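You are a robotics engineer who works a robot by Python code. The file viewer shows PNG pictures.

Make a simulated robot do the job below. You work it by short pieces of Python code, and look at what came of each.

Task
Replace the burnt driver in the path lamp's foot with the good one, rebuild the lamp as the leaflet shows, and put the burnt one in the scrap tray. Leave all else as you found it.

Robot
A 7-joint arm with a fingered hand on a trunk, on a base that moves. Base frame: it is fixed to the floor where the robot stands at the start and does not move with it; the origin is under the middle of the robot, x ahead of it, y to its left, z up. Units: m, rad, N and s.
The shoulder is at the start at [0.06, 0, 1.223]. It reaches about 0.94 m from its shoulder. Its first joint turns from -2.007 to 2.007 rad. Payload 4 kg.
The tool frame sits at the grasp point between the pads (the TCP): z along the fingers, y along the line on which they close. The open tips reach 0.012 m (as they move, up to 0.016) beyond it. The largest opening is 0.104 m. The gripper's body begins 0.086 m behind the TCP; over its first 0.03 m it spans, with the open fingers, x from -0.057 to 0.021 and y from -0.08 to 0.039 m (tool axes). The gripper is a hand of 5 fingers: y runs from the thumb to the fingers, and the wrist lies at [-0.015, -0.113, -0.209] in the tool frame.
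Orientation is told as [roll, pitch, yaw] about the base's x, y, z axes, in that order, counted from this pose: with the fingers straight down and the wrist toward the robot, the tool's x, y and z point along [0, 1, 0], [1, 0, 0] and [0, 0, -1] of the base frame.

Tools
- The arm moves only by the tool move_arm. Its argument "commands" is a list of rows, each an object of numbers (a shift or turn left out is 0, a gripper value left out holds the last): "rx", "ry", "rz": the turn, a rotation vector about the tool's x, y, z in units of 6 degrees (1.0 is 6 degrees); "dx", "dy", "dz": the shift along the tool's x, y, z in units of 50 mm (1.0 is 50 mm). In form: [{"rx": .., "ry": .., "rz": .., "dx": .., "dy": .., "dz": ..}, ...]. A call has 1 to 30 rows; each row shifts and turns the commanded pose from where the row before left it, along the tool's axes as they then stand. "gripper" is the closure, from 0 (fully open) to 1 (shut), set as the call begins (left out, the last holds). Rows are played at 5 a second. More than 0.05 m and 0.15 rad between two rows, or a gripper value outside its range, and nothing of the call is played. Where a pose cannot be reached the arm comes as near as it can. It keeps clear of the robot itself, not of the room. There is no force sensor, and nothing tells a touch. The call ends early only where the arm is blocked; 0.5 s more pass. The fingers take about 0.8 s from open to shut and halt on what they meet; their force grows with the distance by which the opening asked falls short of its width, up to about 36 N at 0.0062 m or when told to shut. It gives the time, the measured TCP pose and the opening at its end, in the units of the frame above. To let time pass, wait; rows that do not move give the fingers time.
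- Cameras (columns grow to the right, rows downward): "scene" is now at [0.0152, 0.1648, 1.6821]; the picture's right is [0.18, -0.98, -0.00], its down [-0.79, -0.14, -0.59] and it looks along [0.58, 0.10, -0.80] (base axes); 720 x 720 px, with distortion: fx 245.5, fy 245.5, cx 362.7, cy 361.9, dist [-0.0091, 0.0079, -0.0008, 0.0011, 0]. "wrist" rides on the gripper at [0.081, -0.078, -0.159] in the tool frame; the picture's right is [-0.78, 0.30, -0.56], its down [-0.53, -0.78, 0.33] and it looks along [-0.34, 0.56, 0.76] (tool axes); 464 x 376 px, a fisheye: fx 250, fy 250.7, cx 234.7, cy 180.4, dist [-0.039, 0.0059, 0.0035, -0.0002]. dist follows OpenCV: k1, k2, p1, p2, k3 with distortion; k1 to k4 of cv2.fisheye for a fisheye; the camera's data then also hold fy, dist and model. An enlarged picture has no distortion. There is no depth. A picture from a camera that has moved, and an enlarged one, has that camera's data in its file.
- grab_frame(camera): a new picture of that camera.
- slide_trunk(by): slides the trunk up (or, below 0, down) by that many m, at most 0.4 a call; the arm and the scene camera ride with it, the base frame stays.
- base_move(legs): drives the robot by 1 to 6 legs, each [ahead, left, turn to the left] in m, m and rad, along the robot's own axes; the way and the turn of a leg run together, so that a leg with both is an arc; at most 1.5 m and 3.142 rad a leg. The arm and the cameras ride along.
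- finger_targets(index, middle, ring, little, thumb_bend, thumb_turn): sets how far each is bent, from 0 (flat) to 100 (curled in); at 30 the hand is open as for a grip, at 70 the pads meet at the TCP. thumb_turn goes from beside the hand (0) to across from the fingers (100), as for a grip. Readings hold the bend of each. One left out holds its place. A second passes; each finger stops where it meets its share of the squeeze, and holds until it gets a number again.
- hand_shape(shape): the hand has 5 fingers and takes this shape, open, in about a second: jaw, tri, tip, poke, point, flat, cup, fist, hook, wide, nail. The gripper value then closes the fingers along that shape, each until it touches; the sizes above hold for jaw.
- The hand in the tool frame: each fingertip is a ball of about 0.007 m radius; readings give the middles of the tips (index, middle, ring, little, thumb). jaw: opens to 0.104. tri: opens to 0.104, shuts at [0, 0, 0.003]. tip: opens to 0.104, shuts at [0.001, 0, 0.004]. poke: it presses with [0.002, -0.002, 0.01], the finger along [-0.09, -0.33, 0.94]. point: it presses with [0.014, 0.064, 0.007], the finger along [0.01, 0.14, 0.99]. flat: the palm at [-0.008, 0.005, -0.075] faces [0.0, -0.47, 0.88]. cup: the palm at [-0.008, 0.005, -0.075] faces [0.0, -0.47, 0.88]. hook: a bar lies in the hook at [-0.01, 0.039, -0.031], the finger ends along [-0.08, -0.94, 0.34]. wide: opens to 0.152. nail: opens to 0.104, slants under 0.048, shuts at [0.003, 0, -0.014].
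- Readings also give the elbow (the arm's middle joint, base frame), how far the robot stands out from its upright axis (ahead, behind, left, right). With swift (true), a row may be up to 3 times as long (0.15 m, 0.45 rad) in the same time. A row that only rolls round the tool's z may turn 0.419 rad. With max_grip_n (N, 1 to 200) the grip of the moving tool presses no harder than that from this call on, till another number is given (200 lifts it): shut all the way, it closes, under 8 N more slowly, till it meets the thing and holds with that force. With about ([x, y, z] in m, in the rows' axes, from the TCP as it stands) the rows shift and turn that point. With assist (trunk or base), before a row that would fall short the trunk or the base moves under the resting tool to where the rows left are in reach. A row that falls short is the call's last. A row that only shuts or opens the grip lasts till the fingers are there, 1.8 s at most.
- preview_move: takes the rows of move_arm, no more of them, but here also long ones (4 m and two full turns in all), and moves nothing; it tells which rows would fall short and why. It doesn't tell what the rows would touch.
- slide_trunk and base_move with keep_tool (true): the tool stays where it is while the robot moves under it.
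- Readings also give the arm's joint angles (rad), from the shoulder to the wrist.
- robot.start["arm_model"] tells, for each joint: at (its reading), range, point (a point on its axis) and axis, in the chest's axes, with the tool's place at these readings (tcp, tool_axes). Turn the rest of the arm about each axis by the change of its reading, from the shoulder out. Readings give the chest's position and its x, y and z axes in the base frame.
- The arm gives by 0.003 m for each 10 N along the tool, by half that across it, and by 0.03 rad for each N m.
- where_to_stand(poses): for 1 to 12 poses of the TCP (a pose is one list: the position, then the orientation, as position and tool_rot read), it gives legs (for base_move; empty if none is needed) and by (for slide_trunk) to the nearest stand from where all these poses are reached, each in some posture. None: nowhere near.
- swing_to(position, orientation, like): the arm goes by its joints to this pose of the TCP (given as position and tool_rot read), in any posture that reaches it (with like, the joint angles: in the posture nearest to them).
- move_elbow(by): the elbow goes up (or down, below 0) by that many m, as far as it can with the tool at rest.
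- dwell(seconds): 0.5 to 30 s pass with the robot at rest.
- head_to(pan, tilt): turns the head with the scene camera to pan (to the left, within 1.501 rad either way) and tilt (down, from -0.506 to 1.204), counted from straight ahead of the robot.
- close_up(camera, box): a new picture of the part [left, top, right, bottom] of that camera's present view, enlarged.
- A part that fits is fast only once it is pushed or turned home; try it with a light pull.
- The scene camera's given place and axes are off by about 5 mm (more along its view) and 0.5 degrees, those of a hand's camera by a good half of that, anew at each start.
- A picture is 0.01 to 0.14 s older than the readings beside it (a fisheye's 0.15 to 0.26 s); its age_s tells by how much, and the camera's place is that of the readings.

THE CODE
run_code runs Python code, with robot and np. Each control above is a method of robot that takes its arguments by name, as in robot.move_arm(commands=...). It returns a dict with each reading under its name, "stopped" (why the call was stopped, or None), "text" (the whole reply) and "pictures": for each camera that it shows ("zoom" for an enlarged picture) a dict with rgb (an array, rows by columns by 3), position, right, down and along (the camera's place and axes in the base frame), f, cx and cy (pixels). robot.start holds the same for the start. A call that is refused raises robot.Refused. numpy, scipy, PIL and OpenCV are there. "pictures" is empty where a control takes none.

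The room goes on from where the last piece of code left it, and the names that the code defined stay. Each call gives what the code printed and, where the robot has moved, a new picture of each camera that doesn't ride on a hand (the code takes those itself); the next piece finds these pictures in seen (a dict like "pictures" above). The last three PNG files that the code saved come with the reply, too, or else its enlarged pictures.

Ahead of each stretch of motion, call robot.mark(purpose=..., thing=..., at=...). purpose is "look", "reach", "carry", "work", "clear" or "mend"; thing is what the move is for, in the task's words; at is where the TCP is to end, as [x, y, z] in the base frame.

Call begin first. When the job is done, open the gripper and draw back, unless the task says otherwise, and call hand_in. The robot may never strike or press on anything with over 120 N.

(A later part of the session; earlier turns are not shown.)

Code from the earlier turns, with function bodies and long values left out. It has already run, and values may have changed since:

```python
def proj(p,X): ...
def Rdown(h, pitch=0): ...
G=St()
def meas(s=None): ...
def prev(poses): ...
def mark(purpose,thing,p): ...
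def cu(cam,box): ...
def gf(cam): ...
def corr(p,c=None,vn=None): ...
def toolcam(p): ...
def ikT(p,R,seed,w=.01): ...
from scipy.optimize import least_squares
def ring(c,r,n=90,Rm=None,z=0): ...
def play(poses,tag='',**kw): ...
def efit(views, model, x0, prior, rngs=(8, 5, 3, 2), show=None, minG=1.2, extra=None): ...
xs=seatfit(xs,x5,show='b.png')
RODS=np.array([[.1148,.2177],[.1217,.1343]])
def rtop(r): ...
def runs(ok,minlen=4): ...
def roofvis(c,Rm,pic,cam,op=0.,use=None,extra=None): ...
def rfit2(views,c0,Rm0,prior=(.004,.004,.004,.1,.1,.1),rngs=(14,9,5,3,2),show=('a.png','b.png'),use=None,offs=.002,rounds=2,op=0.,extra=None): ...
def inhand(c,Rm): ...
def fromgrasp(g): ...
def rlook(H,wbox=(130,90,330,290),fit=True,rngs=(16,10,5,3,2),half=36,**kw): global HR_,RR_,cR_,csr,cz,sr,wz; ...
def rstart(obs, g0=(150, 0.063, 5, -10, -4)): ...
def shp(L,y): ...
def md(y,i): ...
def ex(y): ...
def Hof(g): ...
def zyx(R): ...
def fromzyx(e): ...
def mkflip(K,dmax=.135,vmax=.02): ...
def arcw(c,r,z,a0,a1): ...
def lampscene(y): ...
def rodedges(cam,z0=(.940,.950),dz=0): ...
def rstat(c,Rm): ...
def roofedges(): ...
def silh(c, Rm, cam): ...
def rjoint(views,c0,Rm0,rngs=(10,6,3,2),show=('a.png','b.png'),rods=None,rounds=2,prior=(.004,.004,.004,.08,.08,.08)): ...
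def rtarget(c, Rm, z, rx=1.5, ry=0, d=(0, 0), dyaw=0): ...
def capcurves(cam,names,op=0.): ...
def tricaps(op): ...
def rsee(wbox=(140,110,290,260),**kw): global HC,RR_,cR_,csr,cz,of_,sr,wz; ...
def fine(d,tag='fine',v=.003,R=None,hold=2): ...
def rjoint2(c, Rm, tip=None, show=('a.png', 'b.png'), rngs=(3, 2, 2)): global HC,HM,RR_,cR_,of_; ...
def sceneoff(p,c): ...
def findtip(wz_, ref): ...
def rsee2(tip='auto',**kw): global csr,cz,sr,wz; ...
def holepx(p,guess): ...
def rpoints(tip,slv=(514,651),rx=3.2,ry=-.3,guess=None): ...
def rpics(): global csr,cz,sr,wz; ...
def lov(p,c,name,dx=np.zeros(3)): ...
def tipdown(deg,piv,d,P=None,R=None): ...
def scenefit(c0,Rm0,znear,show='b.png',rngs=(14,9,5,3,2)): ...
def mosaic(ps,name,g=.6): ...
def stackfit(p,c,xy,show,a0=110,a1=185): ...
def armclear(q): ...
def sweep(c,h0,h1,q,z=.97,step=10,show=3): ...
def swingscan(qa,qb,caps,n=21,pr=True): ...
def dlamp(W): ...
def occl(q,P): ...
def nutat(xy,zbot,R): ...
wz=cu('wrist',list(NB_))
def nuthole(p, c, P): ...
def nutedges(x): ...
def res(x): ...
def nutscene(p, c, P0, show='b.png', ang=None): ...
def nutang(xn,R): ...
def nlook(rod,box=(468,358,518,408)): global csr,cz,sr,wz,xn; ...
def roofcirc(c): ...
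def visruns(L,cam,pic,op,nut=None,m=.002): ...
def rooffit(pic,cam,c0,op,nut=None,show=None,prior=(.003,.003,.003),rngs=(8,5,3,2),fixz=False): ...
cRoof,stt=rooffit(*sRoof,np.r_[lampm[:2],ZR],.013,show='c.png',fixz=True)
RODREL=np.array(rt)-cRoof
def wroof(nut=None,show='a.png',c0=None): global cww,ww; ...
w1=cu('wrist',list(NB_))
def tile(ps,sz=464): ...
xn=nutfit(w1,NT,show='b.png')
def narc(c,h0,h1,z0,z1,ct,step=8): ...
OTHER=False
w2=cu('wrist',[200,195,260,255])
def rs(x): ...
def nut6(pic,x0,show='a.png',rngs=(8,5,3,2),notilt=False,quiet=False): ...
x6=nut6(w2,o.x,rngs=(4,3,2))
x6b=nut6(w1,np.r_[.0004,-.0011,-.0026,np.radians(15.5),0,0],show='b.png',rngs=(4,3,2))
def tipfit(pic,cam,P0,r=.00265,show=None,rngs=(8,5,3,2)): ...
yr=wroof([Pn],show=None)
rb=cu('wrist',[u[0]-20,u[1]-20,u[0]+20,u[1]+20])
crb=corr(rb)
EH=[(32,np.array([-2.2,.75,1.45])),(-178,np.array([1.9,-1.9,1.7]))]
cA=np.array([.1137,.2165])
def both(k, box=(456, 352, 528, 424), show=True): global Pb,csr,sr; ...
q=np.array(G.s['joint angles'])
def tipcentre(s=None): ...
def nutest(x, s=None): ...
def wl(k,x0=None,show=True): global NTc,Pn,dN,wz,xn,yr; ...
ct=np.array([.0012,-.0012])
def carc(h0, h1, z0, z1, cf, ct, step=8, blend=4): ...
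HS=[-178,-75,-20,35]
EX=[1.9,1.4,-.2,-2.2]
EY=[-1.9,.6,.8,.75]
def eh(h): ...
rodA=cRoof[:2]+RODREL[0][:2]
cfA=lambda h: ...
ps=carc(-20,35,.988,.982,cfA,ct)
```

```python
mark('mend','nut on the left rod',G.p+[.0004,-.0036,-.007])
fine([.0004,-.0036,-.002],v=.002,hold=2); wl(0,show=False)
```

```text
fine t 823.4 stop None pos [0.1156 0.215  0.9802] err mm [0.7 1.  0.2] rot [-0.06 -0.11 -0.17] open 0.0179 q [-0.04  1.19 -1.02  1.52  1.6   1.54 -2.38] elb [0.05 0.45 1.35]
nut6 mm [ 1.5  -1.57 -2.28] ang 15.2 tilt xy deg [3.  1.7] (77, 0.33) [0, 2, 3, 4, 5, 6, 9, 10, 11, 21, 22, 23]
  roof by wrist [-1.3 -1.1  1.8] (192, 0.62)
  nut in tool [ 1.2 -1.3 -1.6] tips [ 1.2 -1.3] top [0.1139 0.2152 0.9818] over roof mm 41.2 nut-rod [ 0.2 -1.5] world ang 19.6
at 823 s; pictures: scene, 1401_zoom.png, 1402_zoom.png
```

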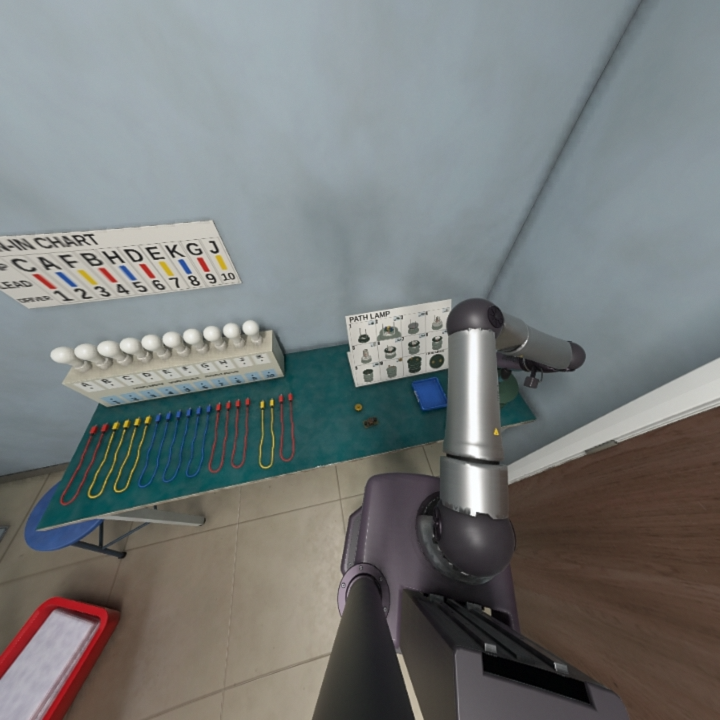

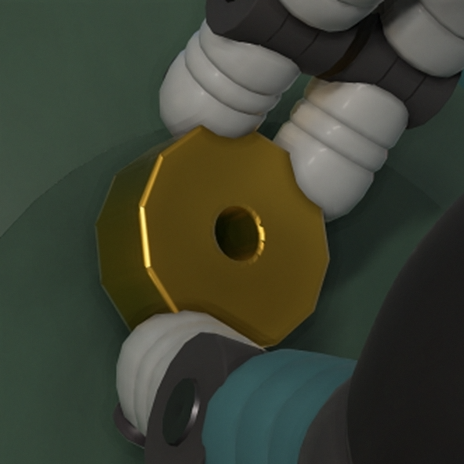

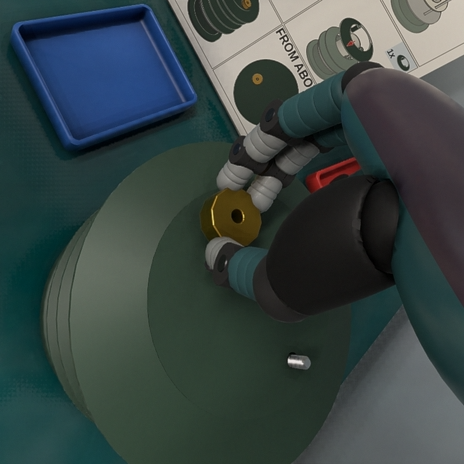

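```python
def rodB(show='b.png'):
    global rb,crb
    P0=np.r_[yr[:2]+RODREL[1][:2],yr[2]+.0257]; u=proj(corr(gf('wrist')),P0)
    rb=cu('wrist',[u[0]-20,u[1]-20,u[0]+20,u[1]+20]); crb=corr(rb)
    y,stt=efit([(rb,crb)],lambda y,i:[ring([y[0],y[1],P0[2]],.0021,40)],P0[:2],[.002,.002],rngs=(12,8,5,3),show=[show] if show else None,minG=.5)
    print('  rod B tip against roof fit',((y-P0[:2])*1e3).round(1),stt); return y-P0[:2]
dB=rodB(); print((dN-dB)*1e3)
```

```text
rod B tip against roof fit [ 0.4 -0.7] (40, 0.71)
[-0.2141 -0.7914]
at 823 s; pictures: b.png
```

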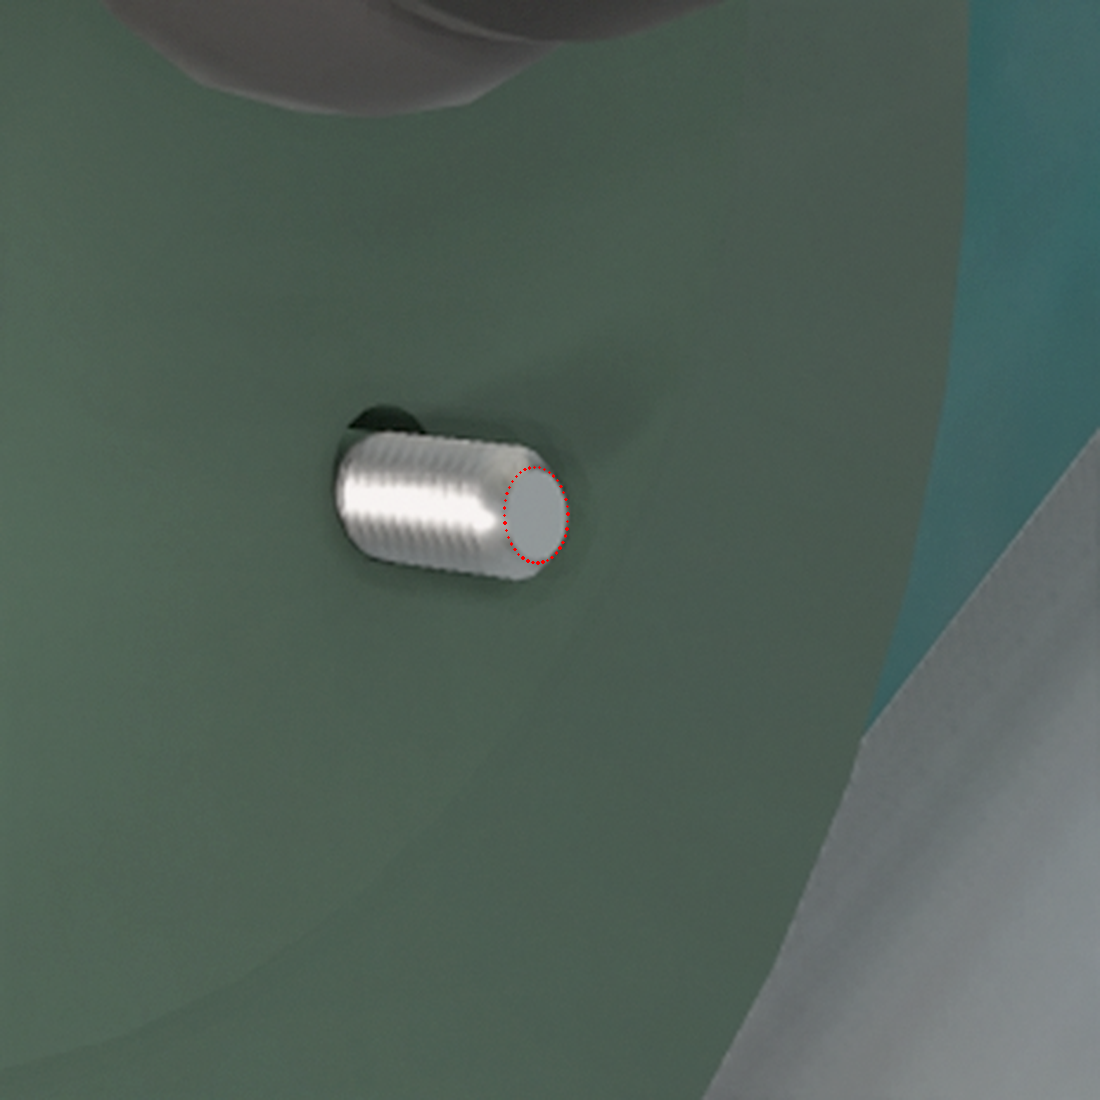

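```python
fine([0,.001,-.003],v=.0015,hold=2); wl(0,show=False)
```

```text
fine t 824.9 stop None pos [0.115 0.216 0.98 ] err mm [0.1 1.  3. ] rot [-0.04 -0.24 -0.23] open 0.0182 q [-0.04  1.19 -1.02  1.52  1.6   1.53 -2.38] elb [0.05 0.45 1.35]
nut6 mm [ 0.48 -1.39 -1.84] ang 15.3 tilt xy deg [ 0.6 -0.3] (79, 0.23) [0, 2, 3, 4, 5, 6, 9, 10, 11, 21, 22, 23]
  roof by wrist [-1.3 -0.6  0.7] (192, 0.62)
  nut in tool [ 0.9 -1.8 -2.6] tips [ 1.5 -1.1] top [0.1131 0.2157 0.9826] over roof mm 43.1 nut-rod [-0.7 -1.6] world ang 19.5
at 825 s; pictures: scene, 1407_zoom.png, 1408_zoom.png
```

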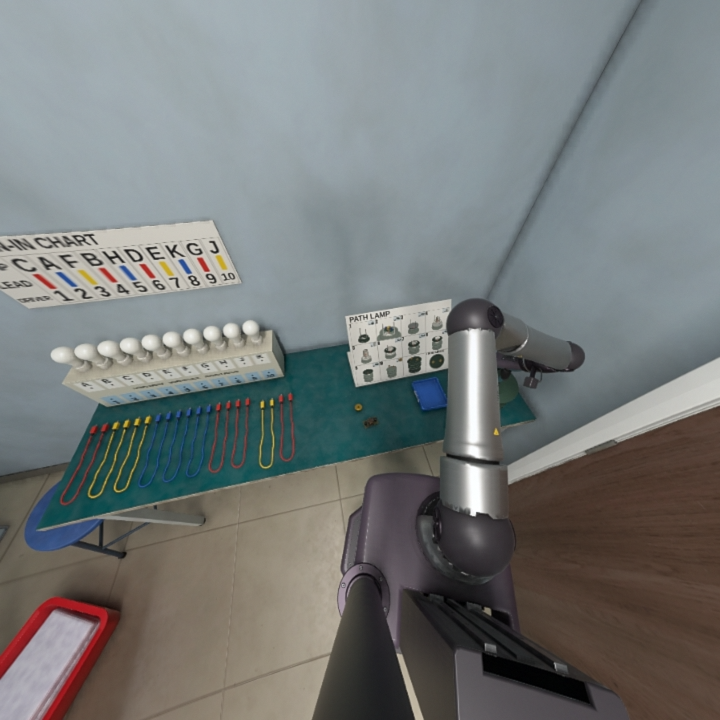

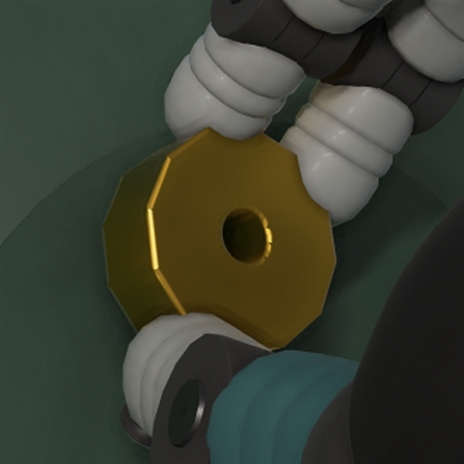

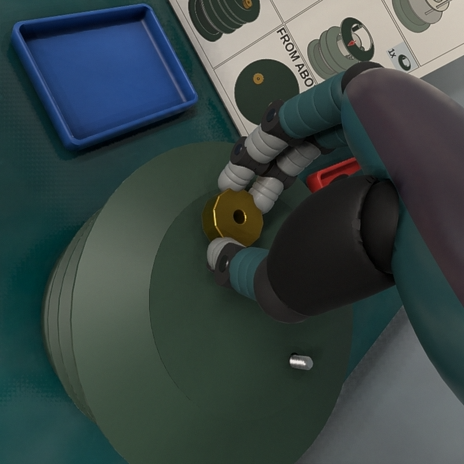

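```python
fine([.0012,.002,-.0005],v=.0007,hold=2); wl(0,show=False)
```

```text
fine t 826.2 stop None pos [0.1147 0.2184 0.9772] err mm [-1.4  1.4  0.7] rot [-0.08 -0.19 -0.17] open 0.018 q [-0.05  1.19 -1.02  1.53  1.6   1.53 -2.38] elb [0.05 0.45 1.35]
nut6 mm [ 0.74 -1.13 -1.36] ang 14.6 tilt xy deg [ 0.9 -2. ] (81, 0.23) [0, 2, 3, 4, 5, 6, 9, 10, 11, 21, 22, 23]
  roof by wrist [-1.6  0.4  1.4] (188, 0.58)
  nut in tool [ 1.7 -2.1 -3.3] tips [ 1.6 -2.2] top [0.112  0.2186 0.9805] over roof mm 40.3 nut-rod [-1.5  0.4] world ang 20.2
at 826 s; pictures: scene, 1411_zoom.png, 1412_zoom.png
```

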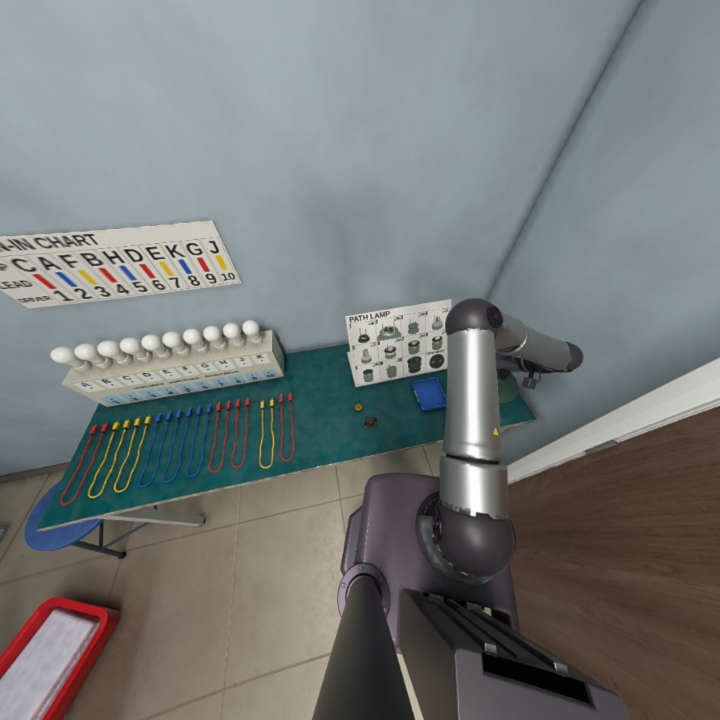

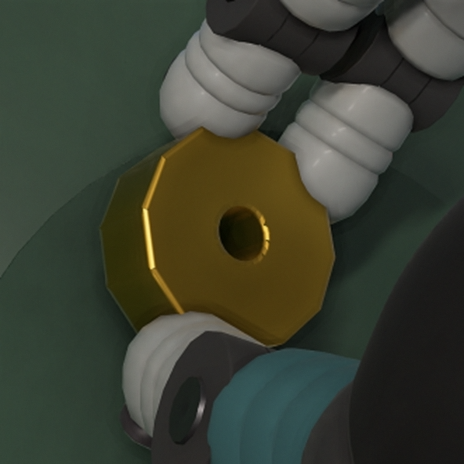

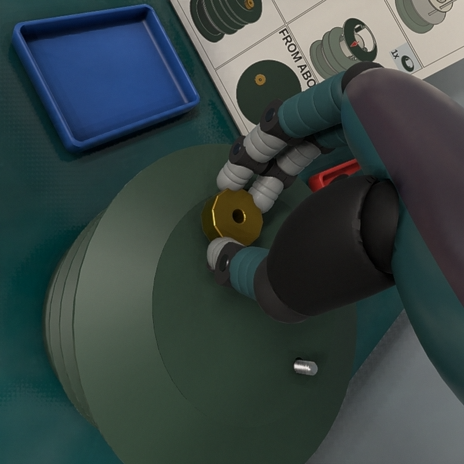

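```python
def wl(k,x0=None,show=True):
    global wz,xn,Pn,yr,NTc,dN
    wz=cu('wrist',[195,190,265,260]); xn=nut6(wz,xn if x0 is None else x0,show='a.png' if show else None,rngs=(12,8,5,3,2)); Pm,Rm_=meas()
    NTc=xn[:3]; Pn=Pm+Rm_@NTc
    oth=[np.r_[RODS[1-k],.968]] if OTHER else []
    yr=wroof([Pn]+oth,show='c.png' if show else None); dN=Pn[:2]-yr[:2]-RODREL[k][:2]
    print('  top',Pn.round(4),'over roof mm %.1f'%((Pn[2]-yr[2])*1e3),'nut-rod',(dN*1e3).round(1),'world ang',round(np.degrees(nutang(xn,Rm_))%30,1),'tips',(tipcentre()[:2]*1e3).round(1))
mark('work','nut on the left rod',G.p+[0,0,-.005])
fine([0,0,-.005],v=.0013,hold=2); wl(0,show=False)
```

```text
fine t 828.1 stop None pos [0.1169 0.2172 0.9726] err mm [0.8 0.2 1.1] rot [-0.08 -0.19 -0.17] open 0.0189 q [-0.04  1.2  -1.01  1.52  1.61  1.52 -2.39] elb [0.05 0.45 1.35]
nut6 mm [ 0.91 -2.1  -1.3 ] ang 14.4 tilt xy deg [ 0.  -1.1] (80, 0.22) [0, 2, 3, 4, 5, 6, 9, 10, 11, 21, 22, 23]
  roof by wrist [-1.7  0.7  1.6] (182, 0.59)
  top [0.1147 0.2167 0.9739] over roof mm 33.5 nut-rod [ 1.4 -1.8] world ang 20.5 tips [ 0.1 -2.4]
at 828 s; pictures: scene, 1415_zoom.png, 1416_zoom.png
```

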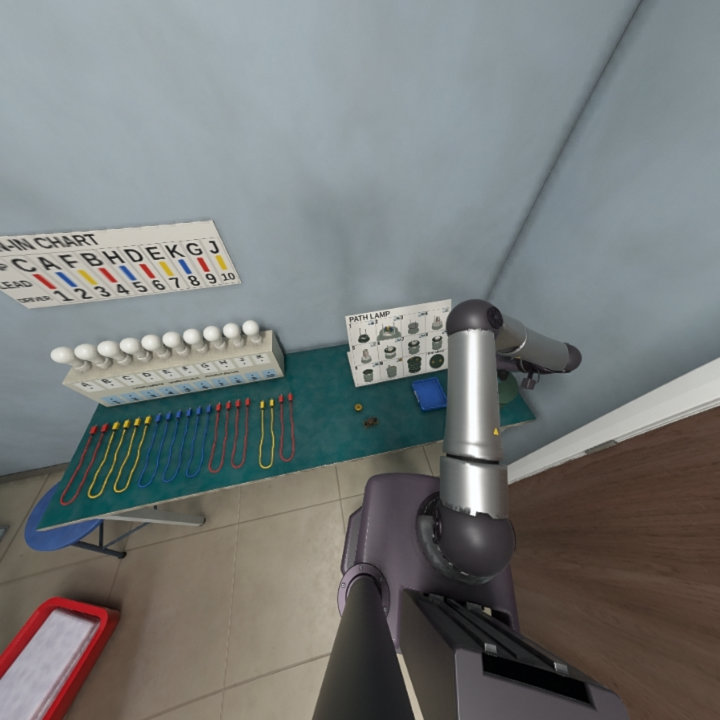

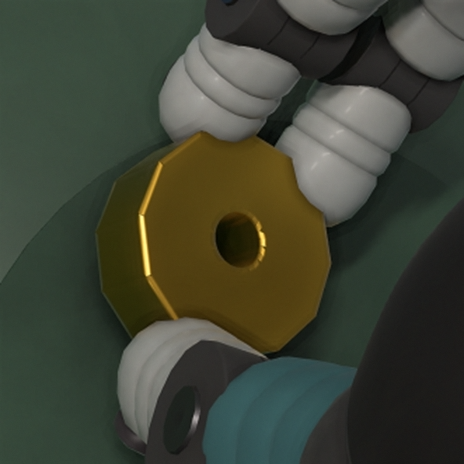

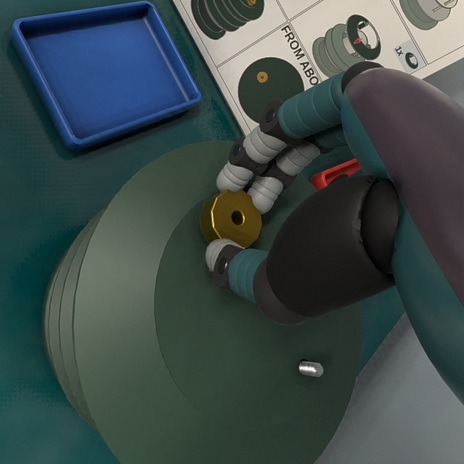

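```python
fine([-.001,.001,-.0035],v=.0013,hold=2); wl(0,show=False)
```

```text
fine t 829.4 stop None pos [0.1171 0.2173 0.9703] err mm [ 2.  -0.7  2.3] rot [-0.22 -0.29 -0.23] open 0.018 q [-0.04  1.2  -1.    1.52  1.61  1.52 -2.39] elb [0.05 0.45 1.35]
nut6 mm [ 0.65 -2.14 -2.25] ang 15.0 tilt xy deg [-0.1 -0.8] (72, 0.16) [0, 2, 3, 4, 5, 9, 10, 11, 21, 22, 23]
  roof by wrist [-1.3 -0.  -0.3] (178, 0.57)
  top [0.1149 0.2166 0.9725] over roof mm 34.0 nut-rod [ 1.2 -1.1] world ang 19.8 tips [-0.2 -2.5]
at 829 s; pictures: scene, 1419_zoom.png, 1420_zoom.png
```

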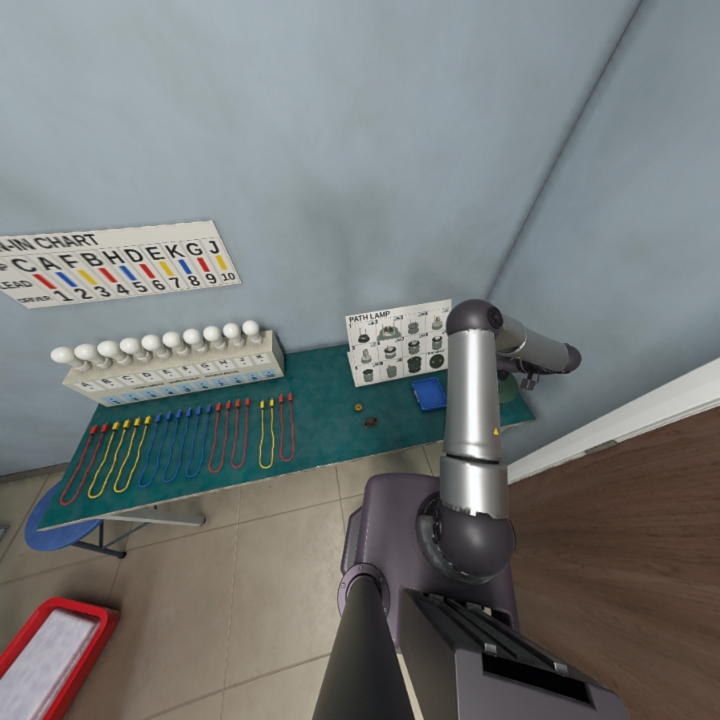

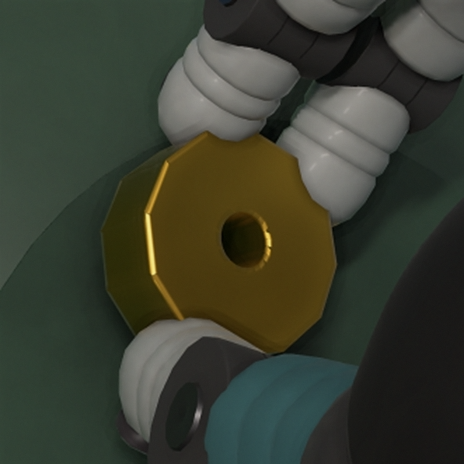

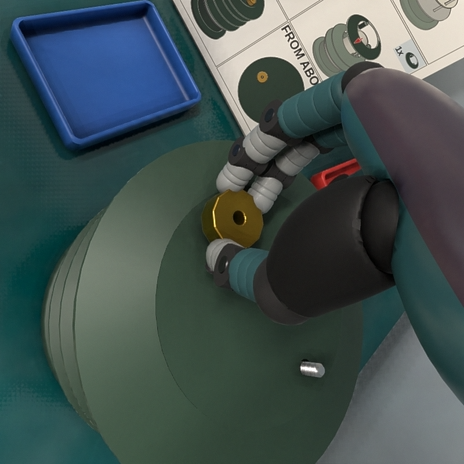

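```python
EX=[1.9,1.4,-.2,-1.5]; EY=[-1.9,.6,.8,0.]
ct=np.array([.0008,-.0015]); cfA=lambda h: rodA+eh(h)+np.array([-.0003,-.0004])
q=np.array(G.s['joint angles']); sweep(rodA,35,-180,q,z=.968,step=8,show=3)
ps=carc(35,-175,.968,.9674,cfA,ct); print(len(ps)); prev(ps)
def simrows(ps,q=None):
    q=np.array(G.s['joint angles']) if q is None else q; mx=0
    for p_,R_ in ps:
        q1,e=ikT(p_,R_,q); mx=max(mx,np.abs(q1-q).max()); q=q1
    return q.round(2),round(mx,2)
print(simrows(ps))
```

```text
h 35.0 [-0.03  1.21 -1.    1.51  1.61  1.52 -2.39] 0.0 dq 0 elb [0.05 0.45 1.35] wall 0.116
  h 11.0 [-0.12  1.15 -1.01  1.7   1.78  1.31 -2.17] 0.0 dq 0.07 elb [0.05 0.47 1.36] wall 0.156
  h -13.0 [-0.23  1.11 -1.02  1.85  1.95  1.07 -1.94] 0.0 dq 0.09 elb [0.05 0.51 1.38] wall 0.178
  h -37.0 [-0.36  1.08 -1.01  1.93  2.07  0.77 -1.64] 0.0 dq 0.11 elb [0.05 0.55 1.39] wall 0.175
  h -61.0 [-0.43  1.01 -0.93  1.94  1.98  0.38 -1.2 ] 0.0 dq 0.17 elb [0.04 0.57 1.41] wall 0.182
  h -85.0 [-0.63  1.22 -1.15  1.86  1.32  0.44  0.  ] 0.0 dq 0.38 elb [0.06 0.64 1.34] wall 0.195
  h -109.0 [-0.69  1.48 -1.36  1.71  1.08  0.81  0.73] 0.0 dq 0.2 elb [0.07 0.67 1.26] wall 0.197
  h -133.0 [-0.63  1.57 -1.44  1.53  0.96  1.15  1.21] 0.0 dq 0.15 elb [0.08 0.64 1.22] wall 0.201
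  h -157.0 [-0.51  1.6  -1.47  1.33  0.92  1.47  1.6 ] 0.0 dq 0.13 elb [0.09 0.6  1.21] wall 0.172
  h -173.0 [-0.41  1.59 -1.47  1.2   0.94  1.65  1.85] 0.0 dq 0.12 elb [0.09 0.57 1.21] wall 0.142
28
every row is in reach
fingertips at the last pose, as now bent (base frame): [[0.699, -0.026, 0.966], [0.685, -0.014, 0.966], [0.685, 0.01, 1.035], [0.677, 0.019, 1.04], [0.714, 0.006, 0.966]]
(array([-0.39,  1.59, -1.47,  1.18,  0.94,  1.67,  1.88]), np.float64(0.53))
at 829 s; pictures: scene
```

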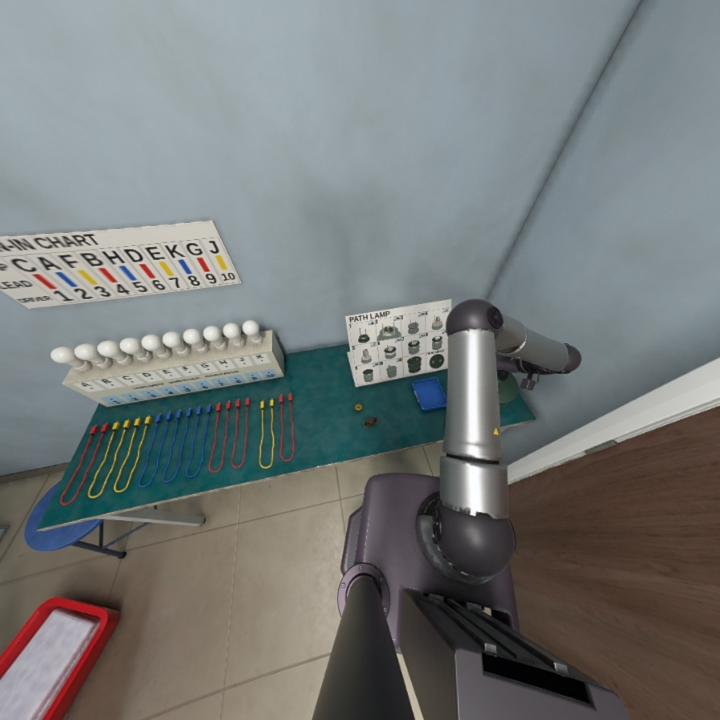

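```python
def aarc(h0,h1,zf,cf,ct,step=8.4,dqm=.27,blend=4,q=None):
    # arc with steps cut where the wrist joints would run fast; zf(a) is the height at fraction a
    q=np.array(G.s['joint angles']) if q is None else q; sg=np.sign(h1-h0)
    P=lambda h:np.r_[cf(h),zf((h-h0)/(h1-h0))]-Rdown(h)@np.r_[ct[:2],0]
    hs=np.linspace(h0,h1,int(abs(h1-h0)/2)+1); cost=[]
    for h in hs[1:]:
        q1,e=ikT(P(h),Rdown(h),q); cost.append(max(abs(hs[1]-hs[0])/step,np.abs(q1-q).max()/dqm if cost else 0)); q=q1
    cost=np.array(cost); sm=np.convolve(np.r_[[cost[0]]*4,cost,[cost[-1]]*4],np.ones(9)/9,'valid'); cost=np.maximum(sm,abs(hs[1]-hs[0])/step)
    S=np.r_[0,np.cumsum(cost)]; n=int(np.ceil(S[-1]))+1; w=np.ones(n); w[0]=w[-1]=.5; H=np.interp(np.cumsum(w)/w.sum()*S[-1],S,hs)
    d0=G.p-P(h0)
    return [(P(h)+d0*max(0,1-(i+1)/min(blend,n)),Rdown(h)) for i,h in enumerate(H)]
ps=aarc(35,-175,lambda a:.968-.0006*a,cfA,ct); print(len(ps),simrows(ps))
if len(ps)>30: ps=aarc(35,-175,lambda a:.968-.0006*a,cfA,ct,dqm=.36); print(len(ps),simrows(ps))
mark('work','nut on the left rod',ps[-1][0])
play(ps,'stroke2'); wl(0)
```

```text
28 (array([-0.39,  1.59, -1.46,  1.18,  0.93,  1.66,  1.89]), np.float64(0.33))
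stroke2 t 835.6 stop None pos [0.1155 0.2173 0.9715] err mm [0.5 1.  4.1] rot [-0.01  0.06  0.29] open 0.0186 q [-0.4   1.56 -1.44  1.21  0.9   1.65  1.88] elb [0.09 0.57 1.22]
nut6 mm [ 0.27 -1.36 -2.15] ang 13.6 tilt xy deg [-0.4  5. ] (87, 0.52) [0, 1, 2, 3, 4, 5, 6, 9, 10, 11, 21, 22, 23]
  roof by wrist [ 1.9 -1.3  3.5] (214, 0.48)
  top [0.1169 0.2172 0.9736] over roof mm 31.4 nut-rod [-0.   0.7] world ang 21.7 tips [ 0. -1.]
at 836 s; pictures: scene, a.png, c.png
```

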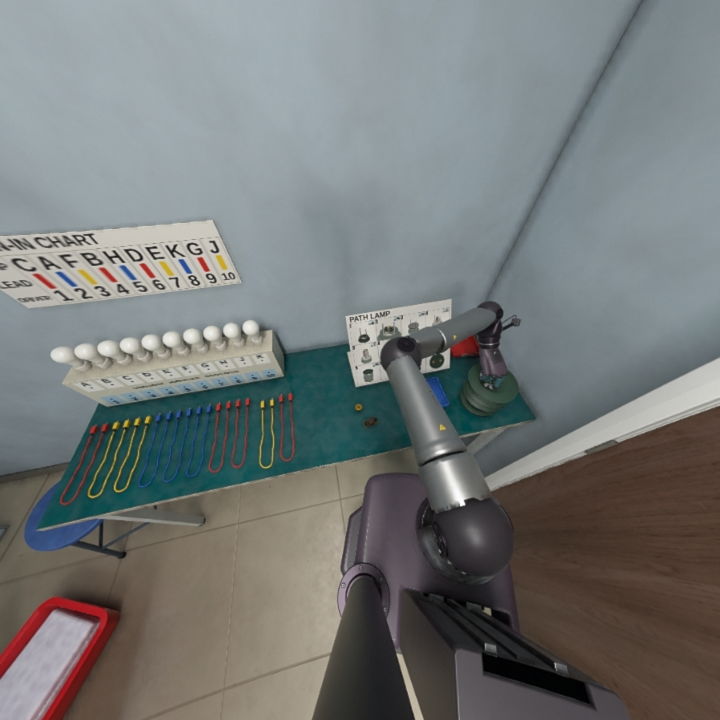

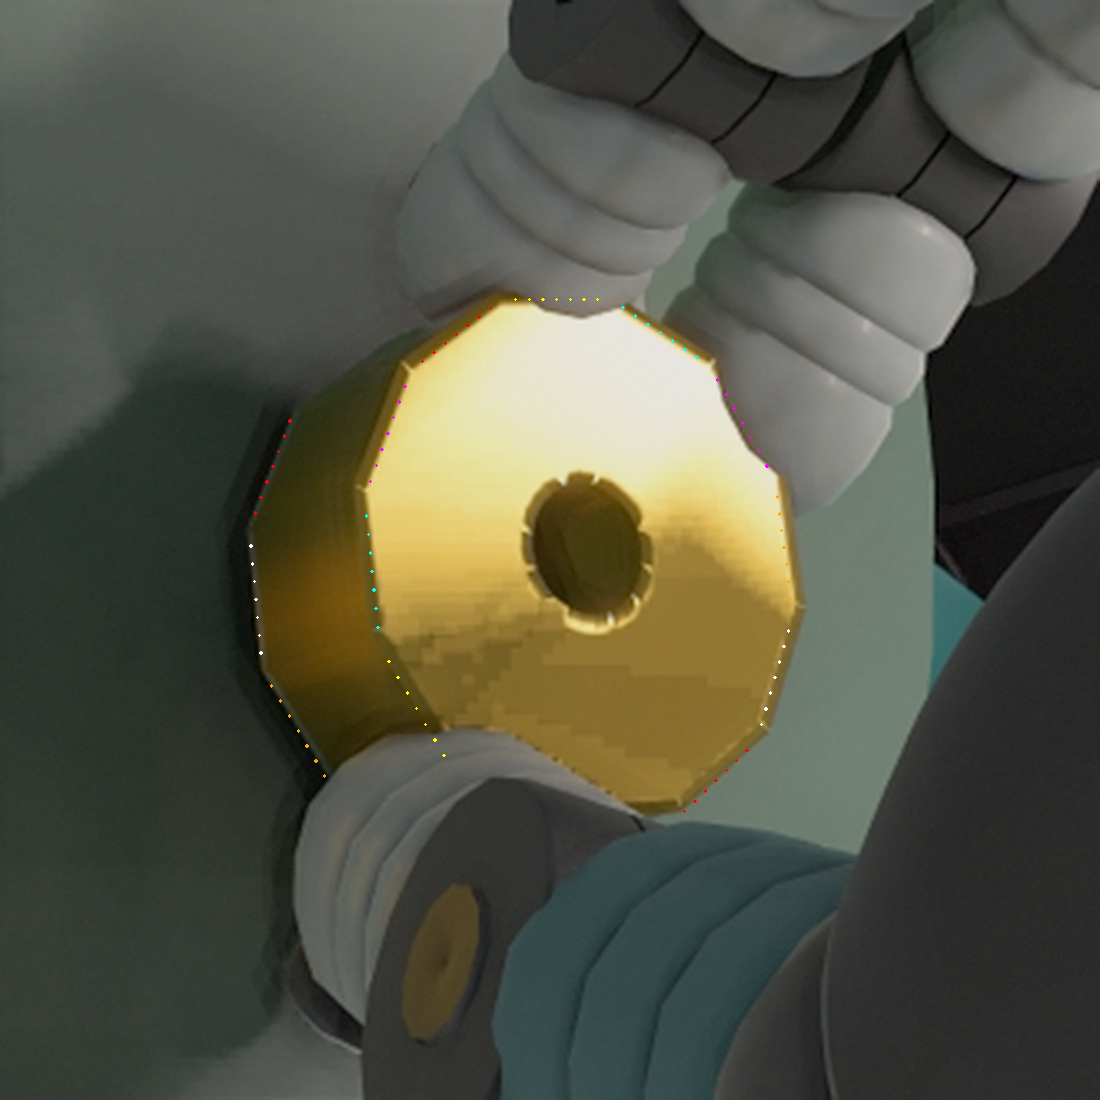

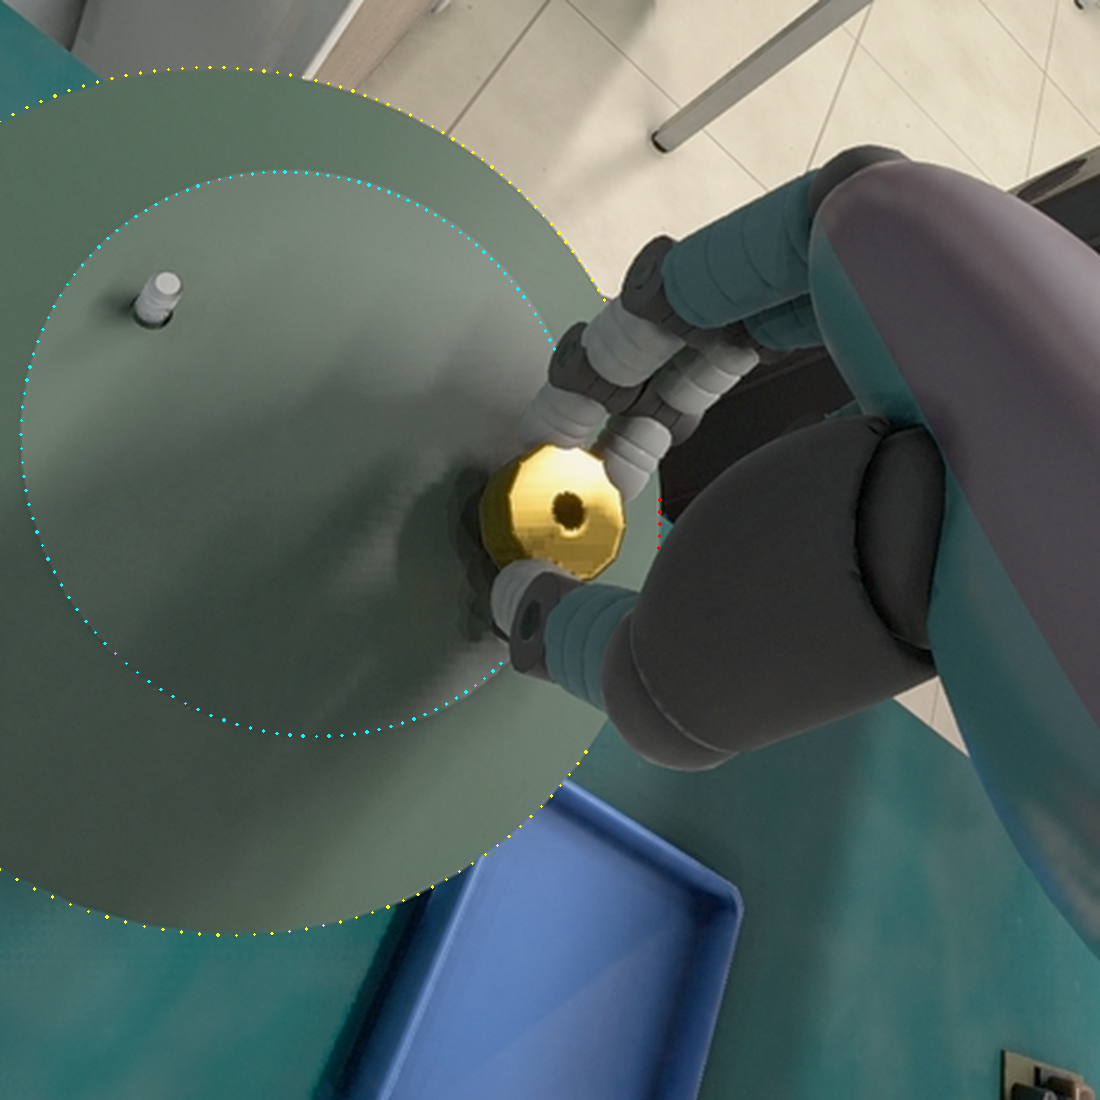

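```python
fine([0,0,.006],v=.002,hold=1); wl(0,show=False)
```

```text
fine t 836.8 stop None pos [0.1137 0.2187 0.971 ] err mm [-1.4  2.4 -2.4] rot [ 0.18 -0.04  0.07] open 0.0182 q [-0.4   1.56 -1.43  1.21  0.9   1.65  1.88] elb [0.09 0.57 1.23]
nut6 mm [ 1.29 -1.94 -3.62] ang 15.0 tilt xy deg [3.4 4.1] (73, 0.33) [0, 2, 3, 4, 5, 6, 9, 10, 11, 12, 21, 22, 23]
  roof by wrist [ 1.7 -2.5  3.3] (223, 0.49)
  top [0.1157 0.2176 0.9746] over roof mm 32.5 nut-rod [-1.   2.2] world ang 20.1 tips [ 1.  -1.2]
at 837 s; pictures: scene, 1429_zoom.png, 1430_zoom.png
```

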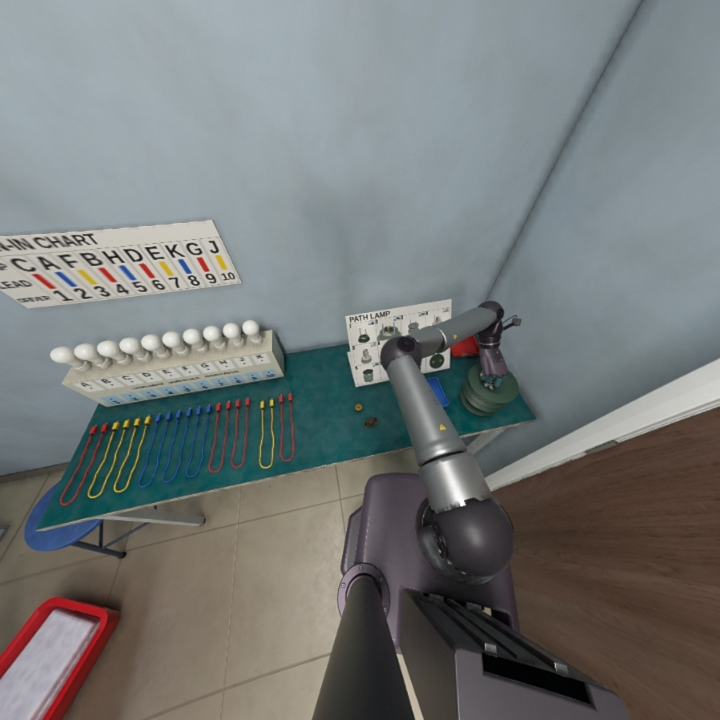

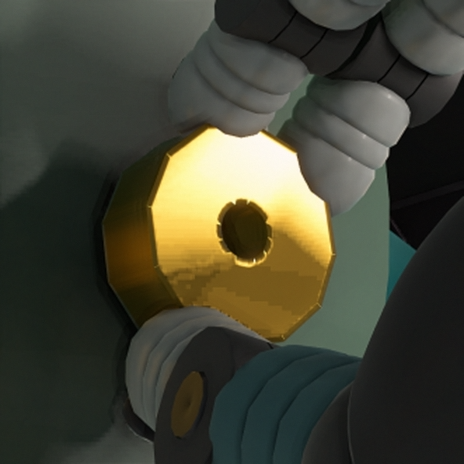

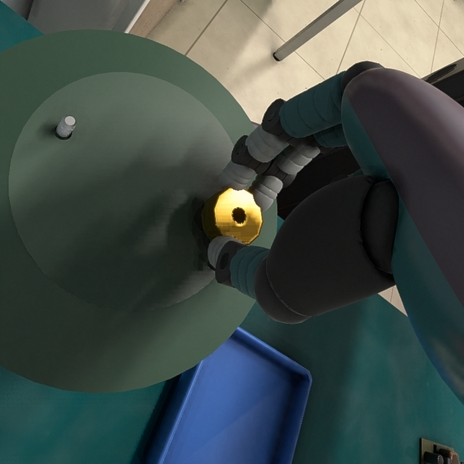

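```python
z0_=np.zeros(2)
def cfK(k,dy35=-.0012):
    c0=np.array([.115,.2157]) if k==0 else CB
    return lambda h: c0+np.array([0,np.interp(h,[-20,35],[0,dy35])])
def ret(k,h0,h1,z,op=.56):
    ps=aarc(h0,h1,lambda a:z+.003*min(1,4*np.sin(np.pi*a)**1.0) if 0<a<1 else z,cfK(k),z0_,step=8.4,dqm=.33)
    ps=[(G.p.copy(),G.R.copy())]+ps
    if len(ps)<30: ps=ps+[ps[-1]]
    print(len(ps),simrows(ps)); mark('reach','nut on the '+('left','right')[k]+' rod',ps[-1][0])
    return play(ps,'return',gripper=op)
def wo(k,show=True):
    # look at the nut between the open fingers; height from its ray and the rod's axis
    global hN
    Pm,Rm_=meas(); yr0=wroof([np.r_[RODS[k],ZN]]+([np.r_[RODS[1-k],.968]] if OTHER else []),show=None)
    x0=np.r_[Rm_.T@(np.r_[yr0[:2]+RODREL[k][:2],ZN+yr0[2]-cRoof[2]-.0015]-Pm),ANG,0,0]
    wl(k,x0=x0,show=show)
    o=np.array(cww['position']); d=Pn-o; t=((yr[:2]+RODREL[k][:2]-o[:2])@d[:2])/(d[:2]@d[:2]); hN=(o+t*d)[2]-yr[2]
    print('  height by ray %.1f'%(hN*1e3),' nut-TCP world',((Pn-Pm)*1e3).round(1))
ZN=.973; ANG=np.radians(15)
ret(0,-175,35,.9705); wo(0)
```

```text
29 (array([ 1.18,  1.18,  0.96,  1.5 , -0.3 ,  0.78, -1.43]), np.float64(0.28))
return t 843.8 stop None pos [0.1145 0.2147 0.9729] err mm [-0.5  0.2  2.4] rot [-0.08 -0.19 -0.  ] open 0.0457 q [ 0.    1.15 -0.94  1.52  1.54  1.47 -2.39] elb [0.04 0.44 1.36]
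  roof by wrist [-1.2 -0.3  0.9] (173, 0.52)
nut6 mm [ 1.83  0.54 -0.66] ang 13.7 tilt xy deg [-0.3 -0.5] (112, 0.28) [0, 1, 2, 3, 4, 5, 6, 7, 8, 9, 10, 11, 20, 21, 22, 23]
  roof by wrist [-1.2 -0.3  0.9] (177, 0.54)
  top [0.1139 0.2165 0.9736] over roof mm 33.8 nut-rod [ 0. -1.] world ang 21.3 tips [-0.9  0.2]
  height by ray 34.1  nut-TCP world [-0.6  1.8  0.7]
at 844 s; pictures: scene, a.png, c.png
```

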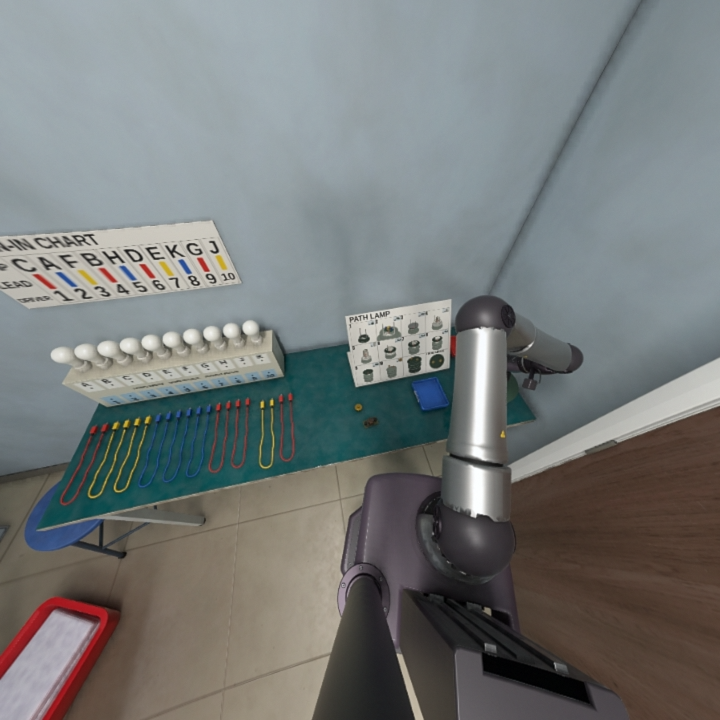

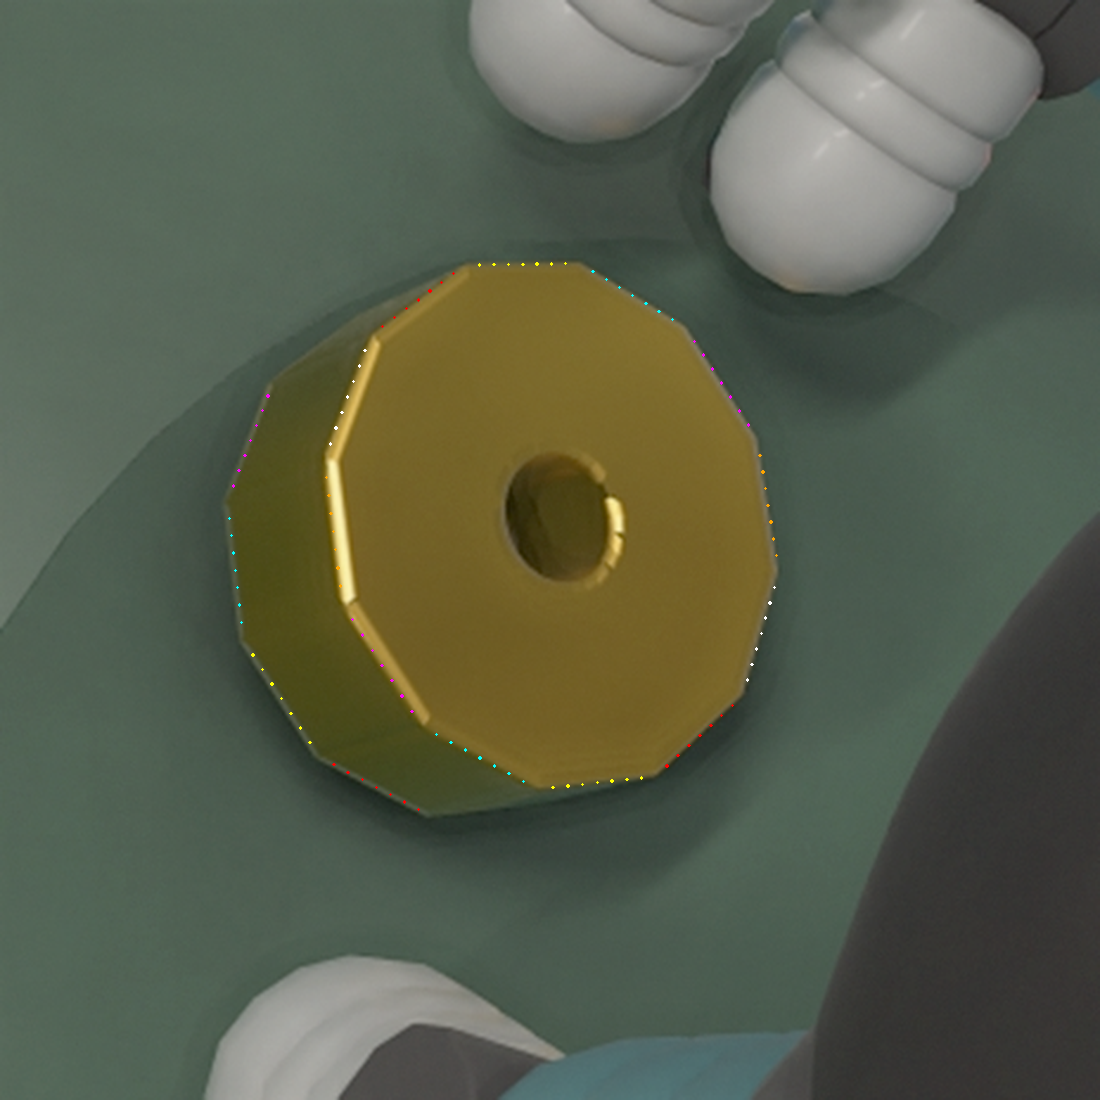

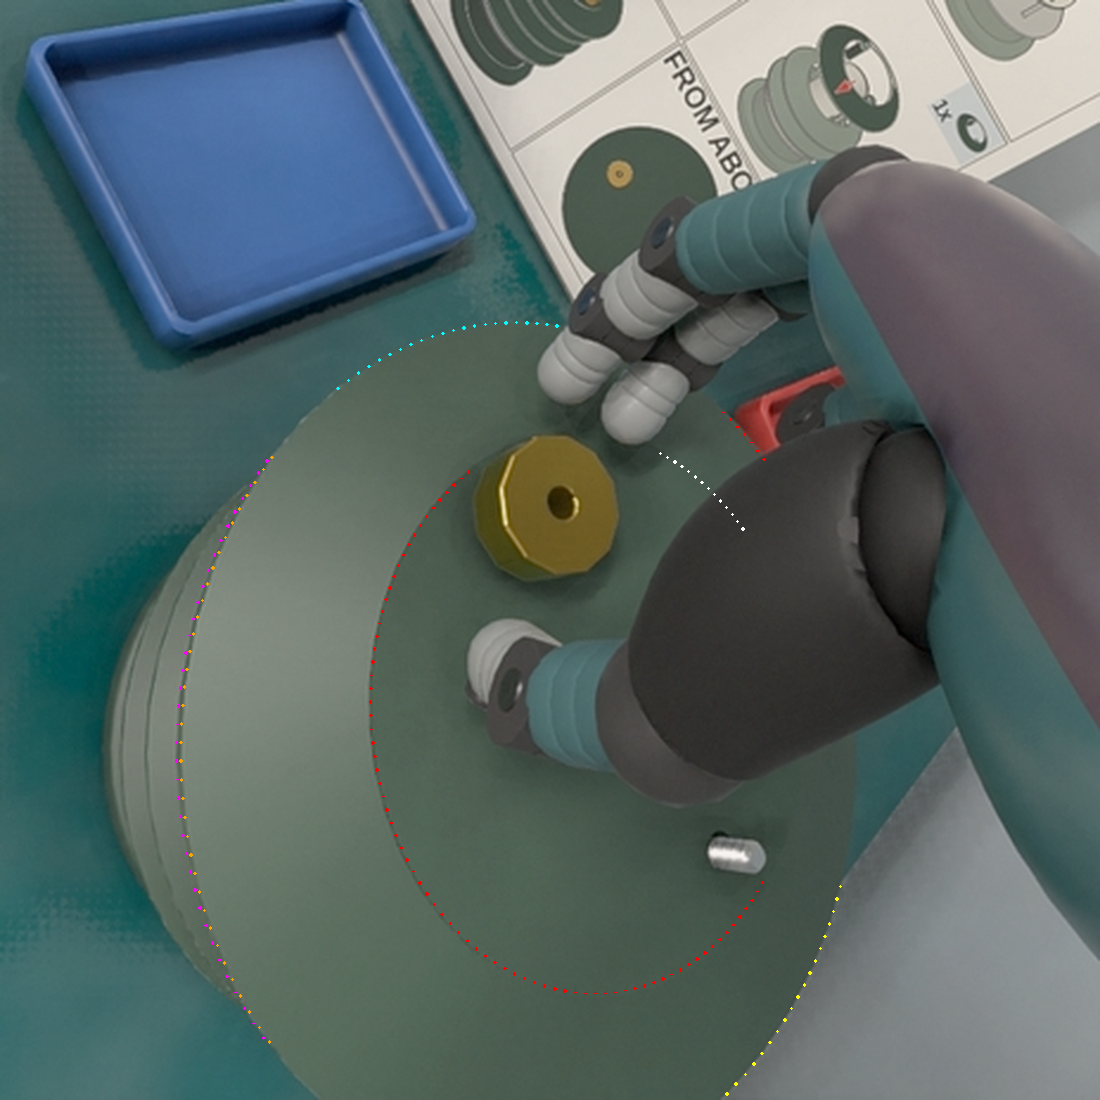

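```python
def strokeK(k,h0,h1,z0,z1,N=14,grip_=True):
    ps=aarc(h0,h1,lambda a:z0+(z1-z0)*a,cfK(k,0.0003),z0_,step=8.4,dqm=.33)
    if grip_: ps=[(G.p.copy(),G.R.copy())]+ps
    mark('work','nut on the '+('left','right')[k]+' rod',ps[-1][0])
    return play(ps,'stroke',**(dict(gripper=1.0,max_grip_n=N) if grip_ else {}))
def ret(k,h0,h1,z,op=.56):
    ps=aarc(h0,h1,lambda a:z+.003*min(1,4*np.sin(np.pi*a)**1.0) if 0<a<1 else z,cfK(k,0),z0_,step=8.4,dqm=.33)
    ps=[(G.p.copy(),G.R.copy())]+ps
    mark('reach','nut on the '+('left','right')[k]+' rod',ps[-1][0])
    return play(ps,'return',gripper=op)
strokeK(0,35,-175,.970,.9694); wl(0,x0=np.r_[.0005,-.0013,-.002,ANG,0,0],show=False)
ret(0,-175,35,.9695); wo(0)
```

```text
stroke t 851.3 stop None pos [0.1157 0.2174 0.9718] err mm [0.7 1.7 2.4] rot [ 0.05  0.06 -0.05] open 0.0197 q [ 0.35  1.05  0.27  1.21  2.55 -1.5  -0.39] elb [-0.03  0.35  1.39]
nut6 mm [ 1.19 -0.52 -1.09] ang 14.6 tilt xy deg [4.8 2.1] (82, 0.51) [0, 2, 3, 4, 5, 6, 9, 10, 11, 21, 22, 23]
  roof by wrist [ 1.1 -2.9  2.1] (215, 0.5)
  top [0.1163 0.2162 0.9729] over roof mm 32.0 nut-rod [0.2 1.3] world ang 20.3 tips [ 0.5 -0.1]
return t 858.8 stop None pos [0.1161 0.2166 0.9716] err mm [1.1 0.9 2.1] rot [-0.08  0.22 -0.12] open 0.0464 q [ 1.05  1.03  0.71  1.52  0.07  0.75 -1.67] elb [-0.21  0.26  1.4 ]
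  roof by wrist [-1.3 -0.2  1.7] (183, 0.58)
nut6 mm [ 1.6  -0.87 -1.21] ang 13.1 tilt xy deg [-0.4 -0.7] (112, 0.25) [0, 1, 2, 3, 4, 5, 6, 7, 8, 9, 10, 11, 20, 21, 22, 23]
  roof by wrist [-1.3 -0.1  1.8] (179, 0.52)
  top [0.1145 0.2174 0.9728] over roof mm 32.3 nut-rod [ 0.8 -0.3] world ang 21.8 tips [-0.4  0.1]
  height by ray 33.4  nut-TCP world [-1.6  0.8  1.2]
at 859 s; pictures: scene, a.png, c.png
```

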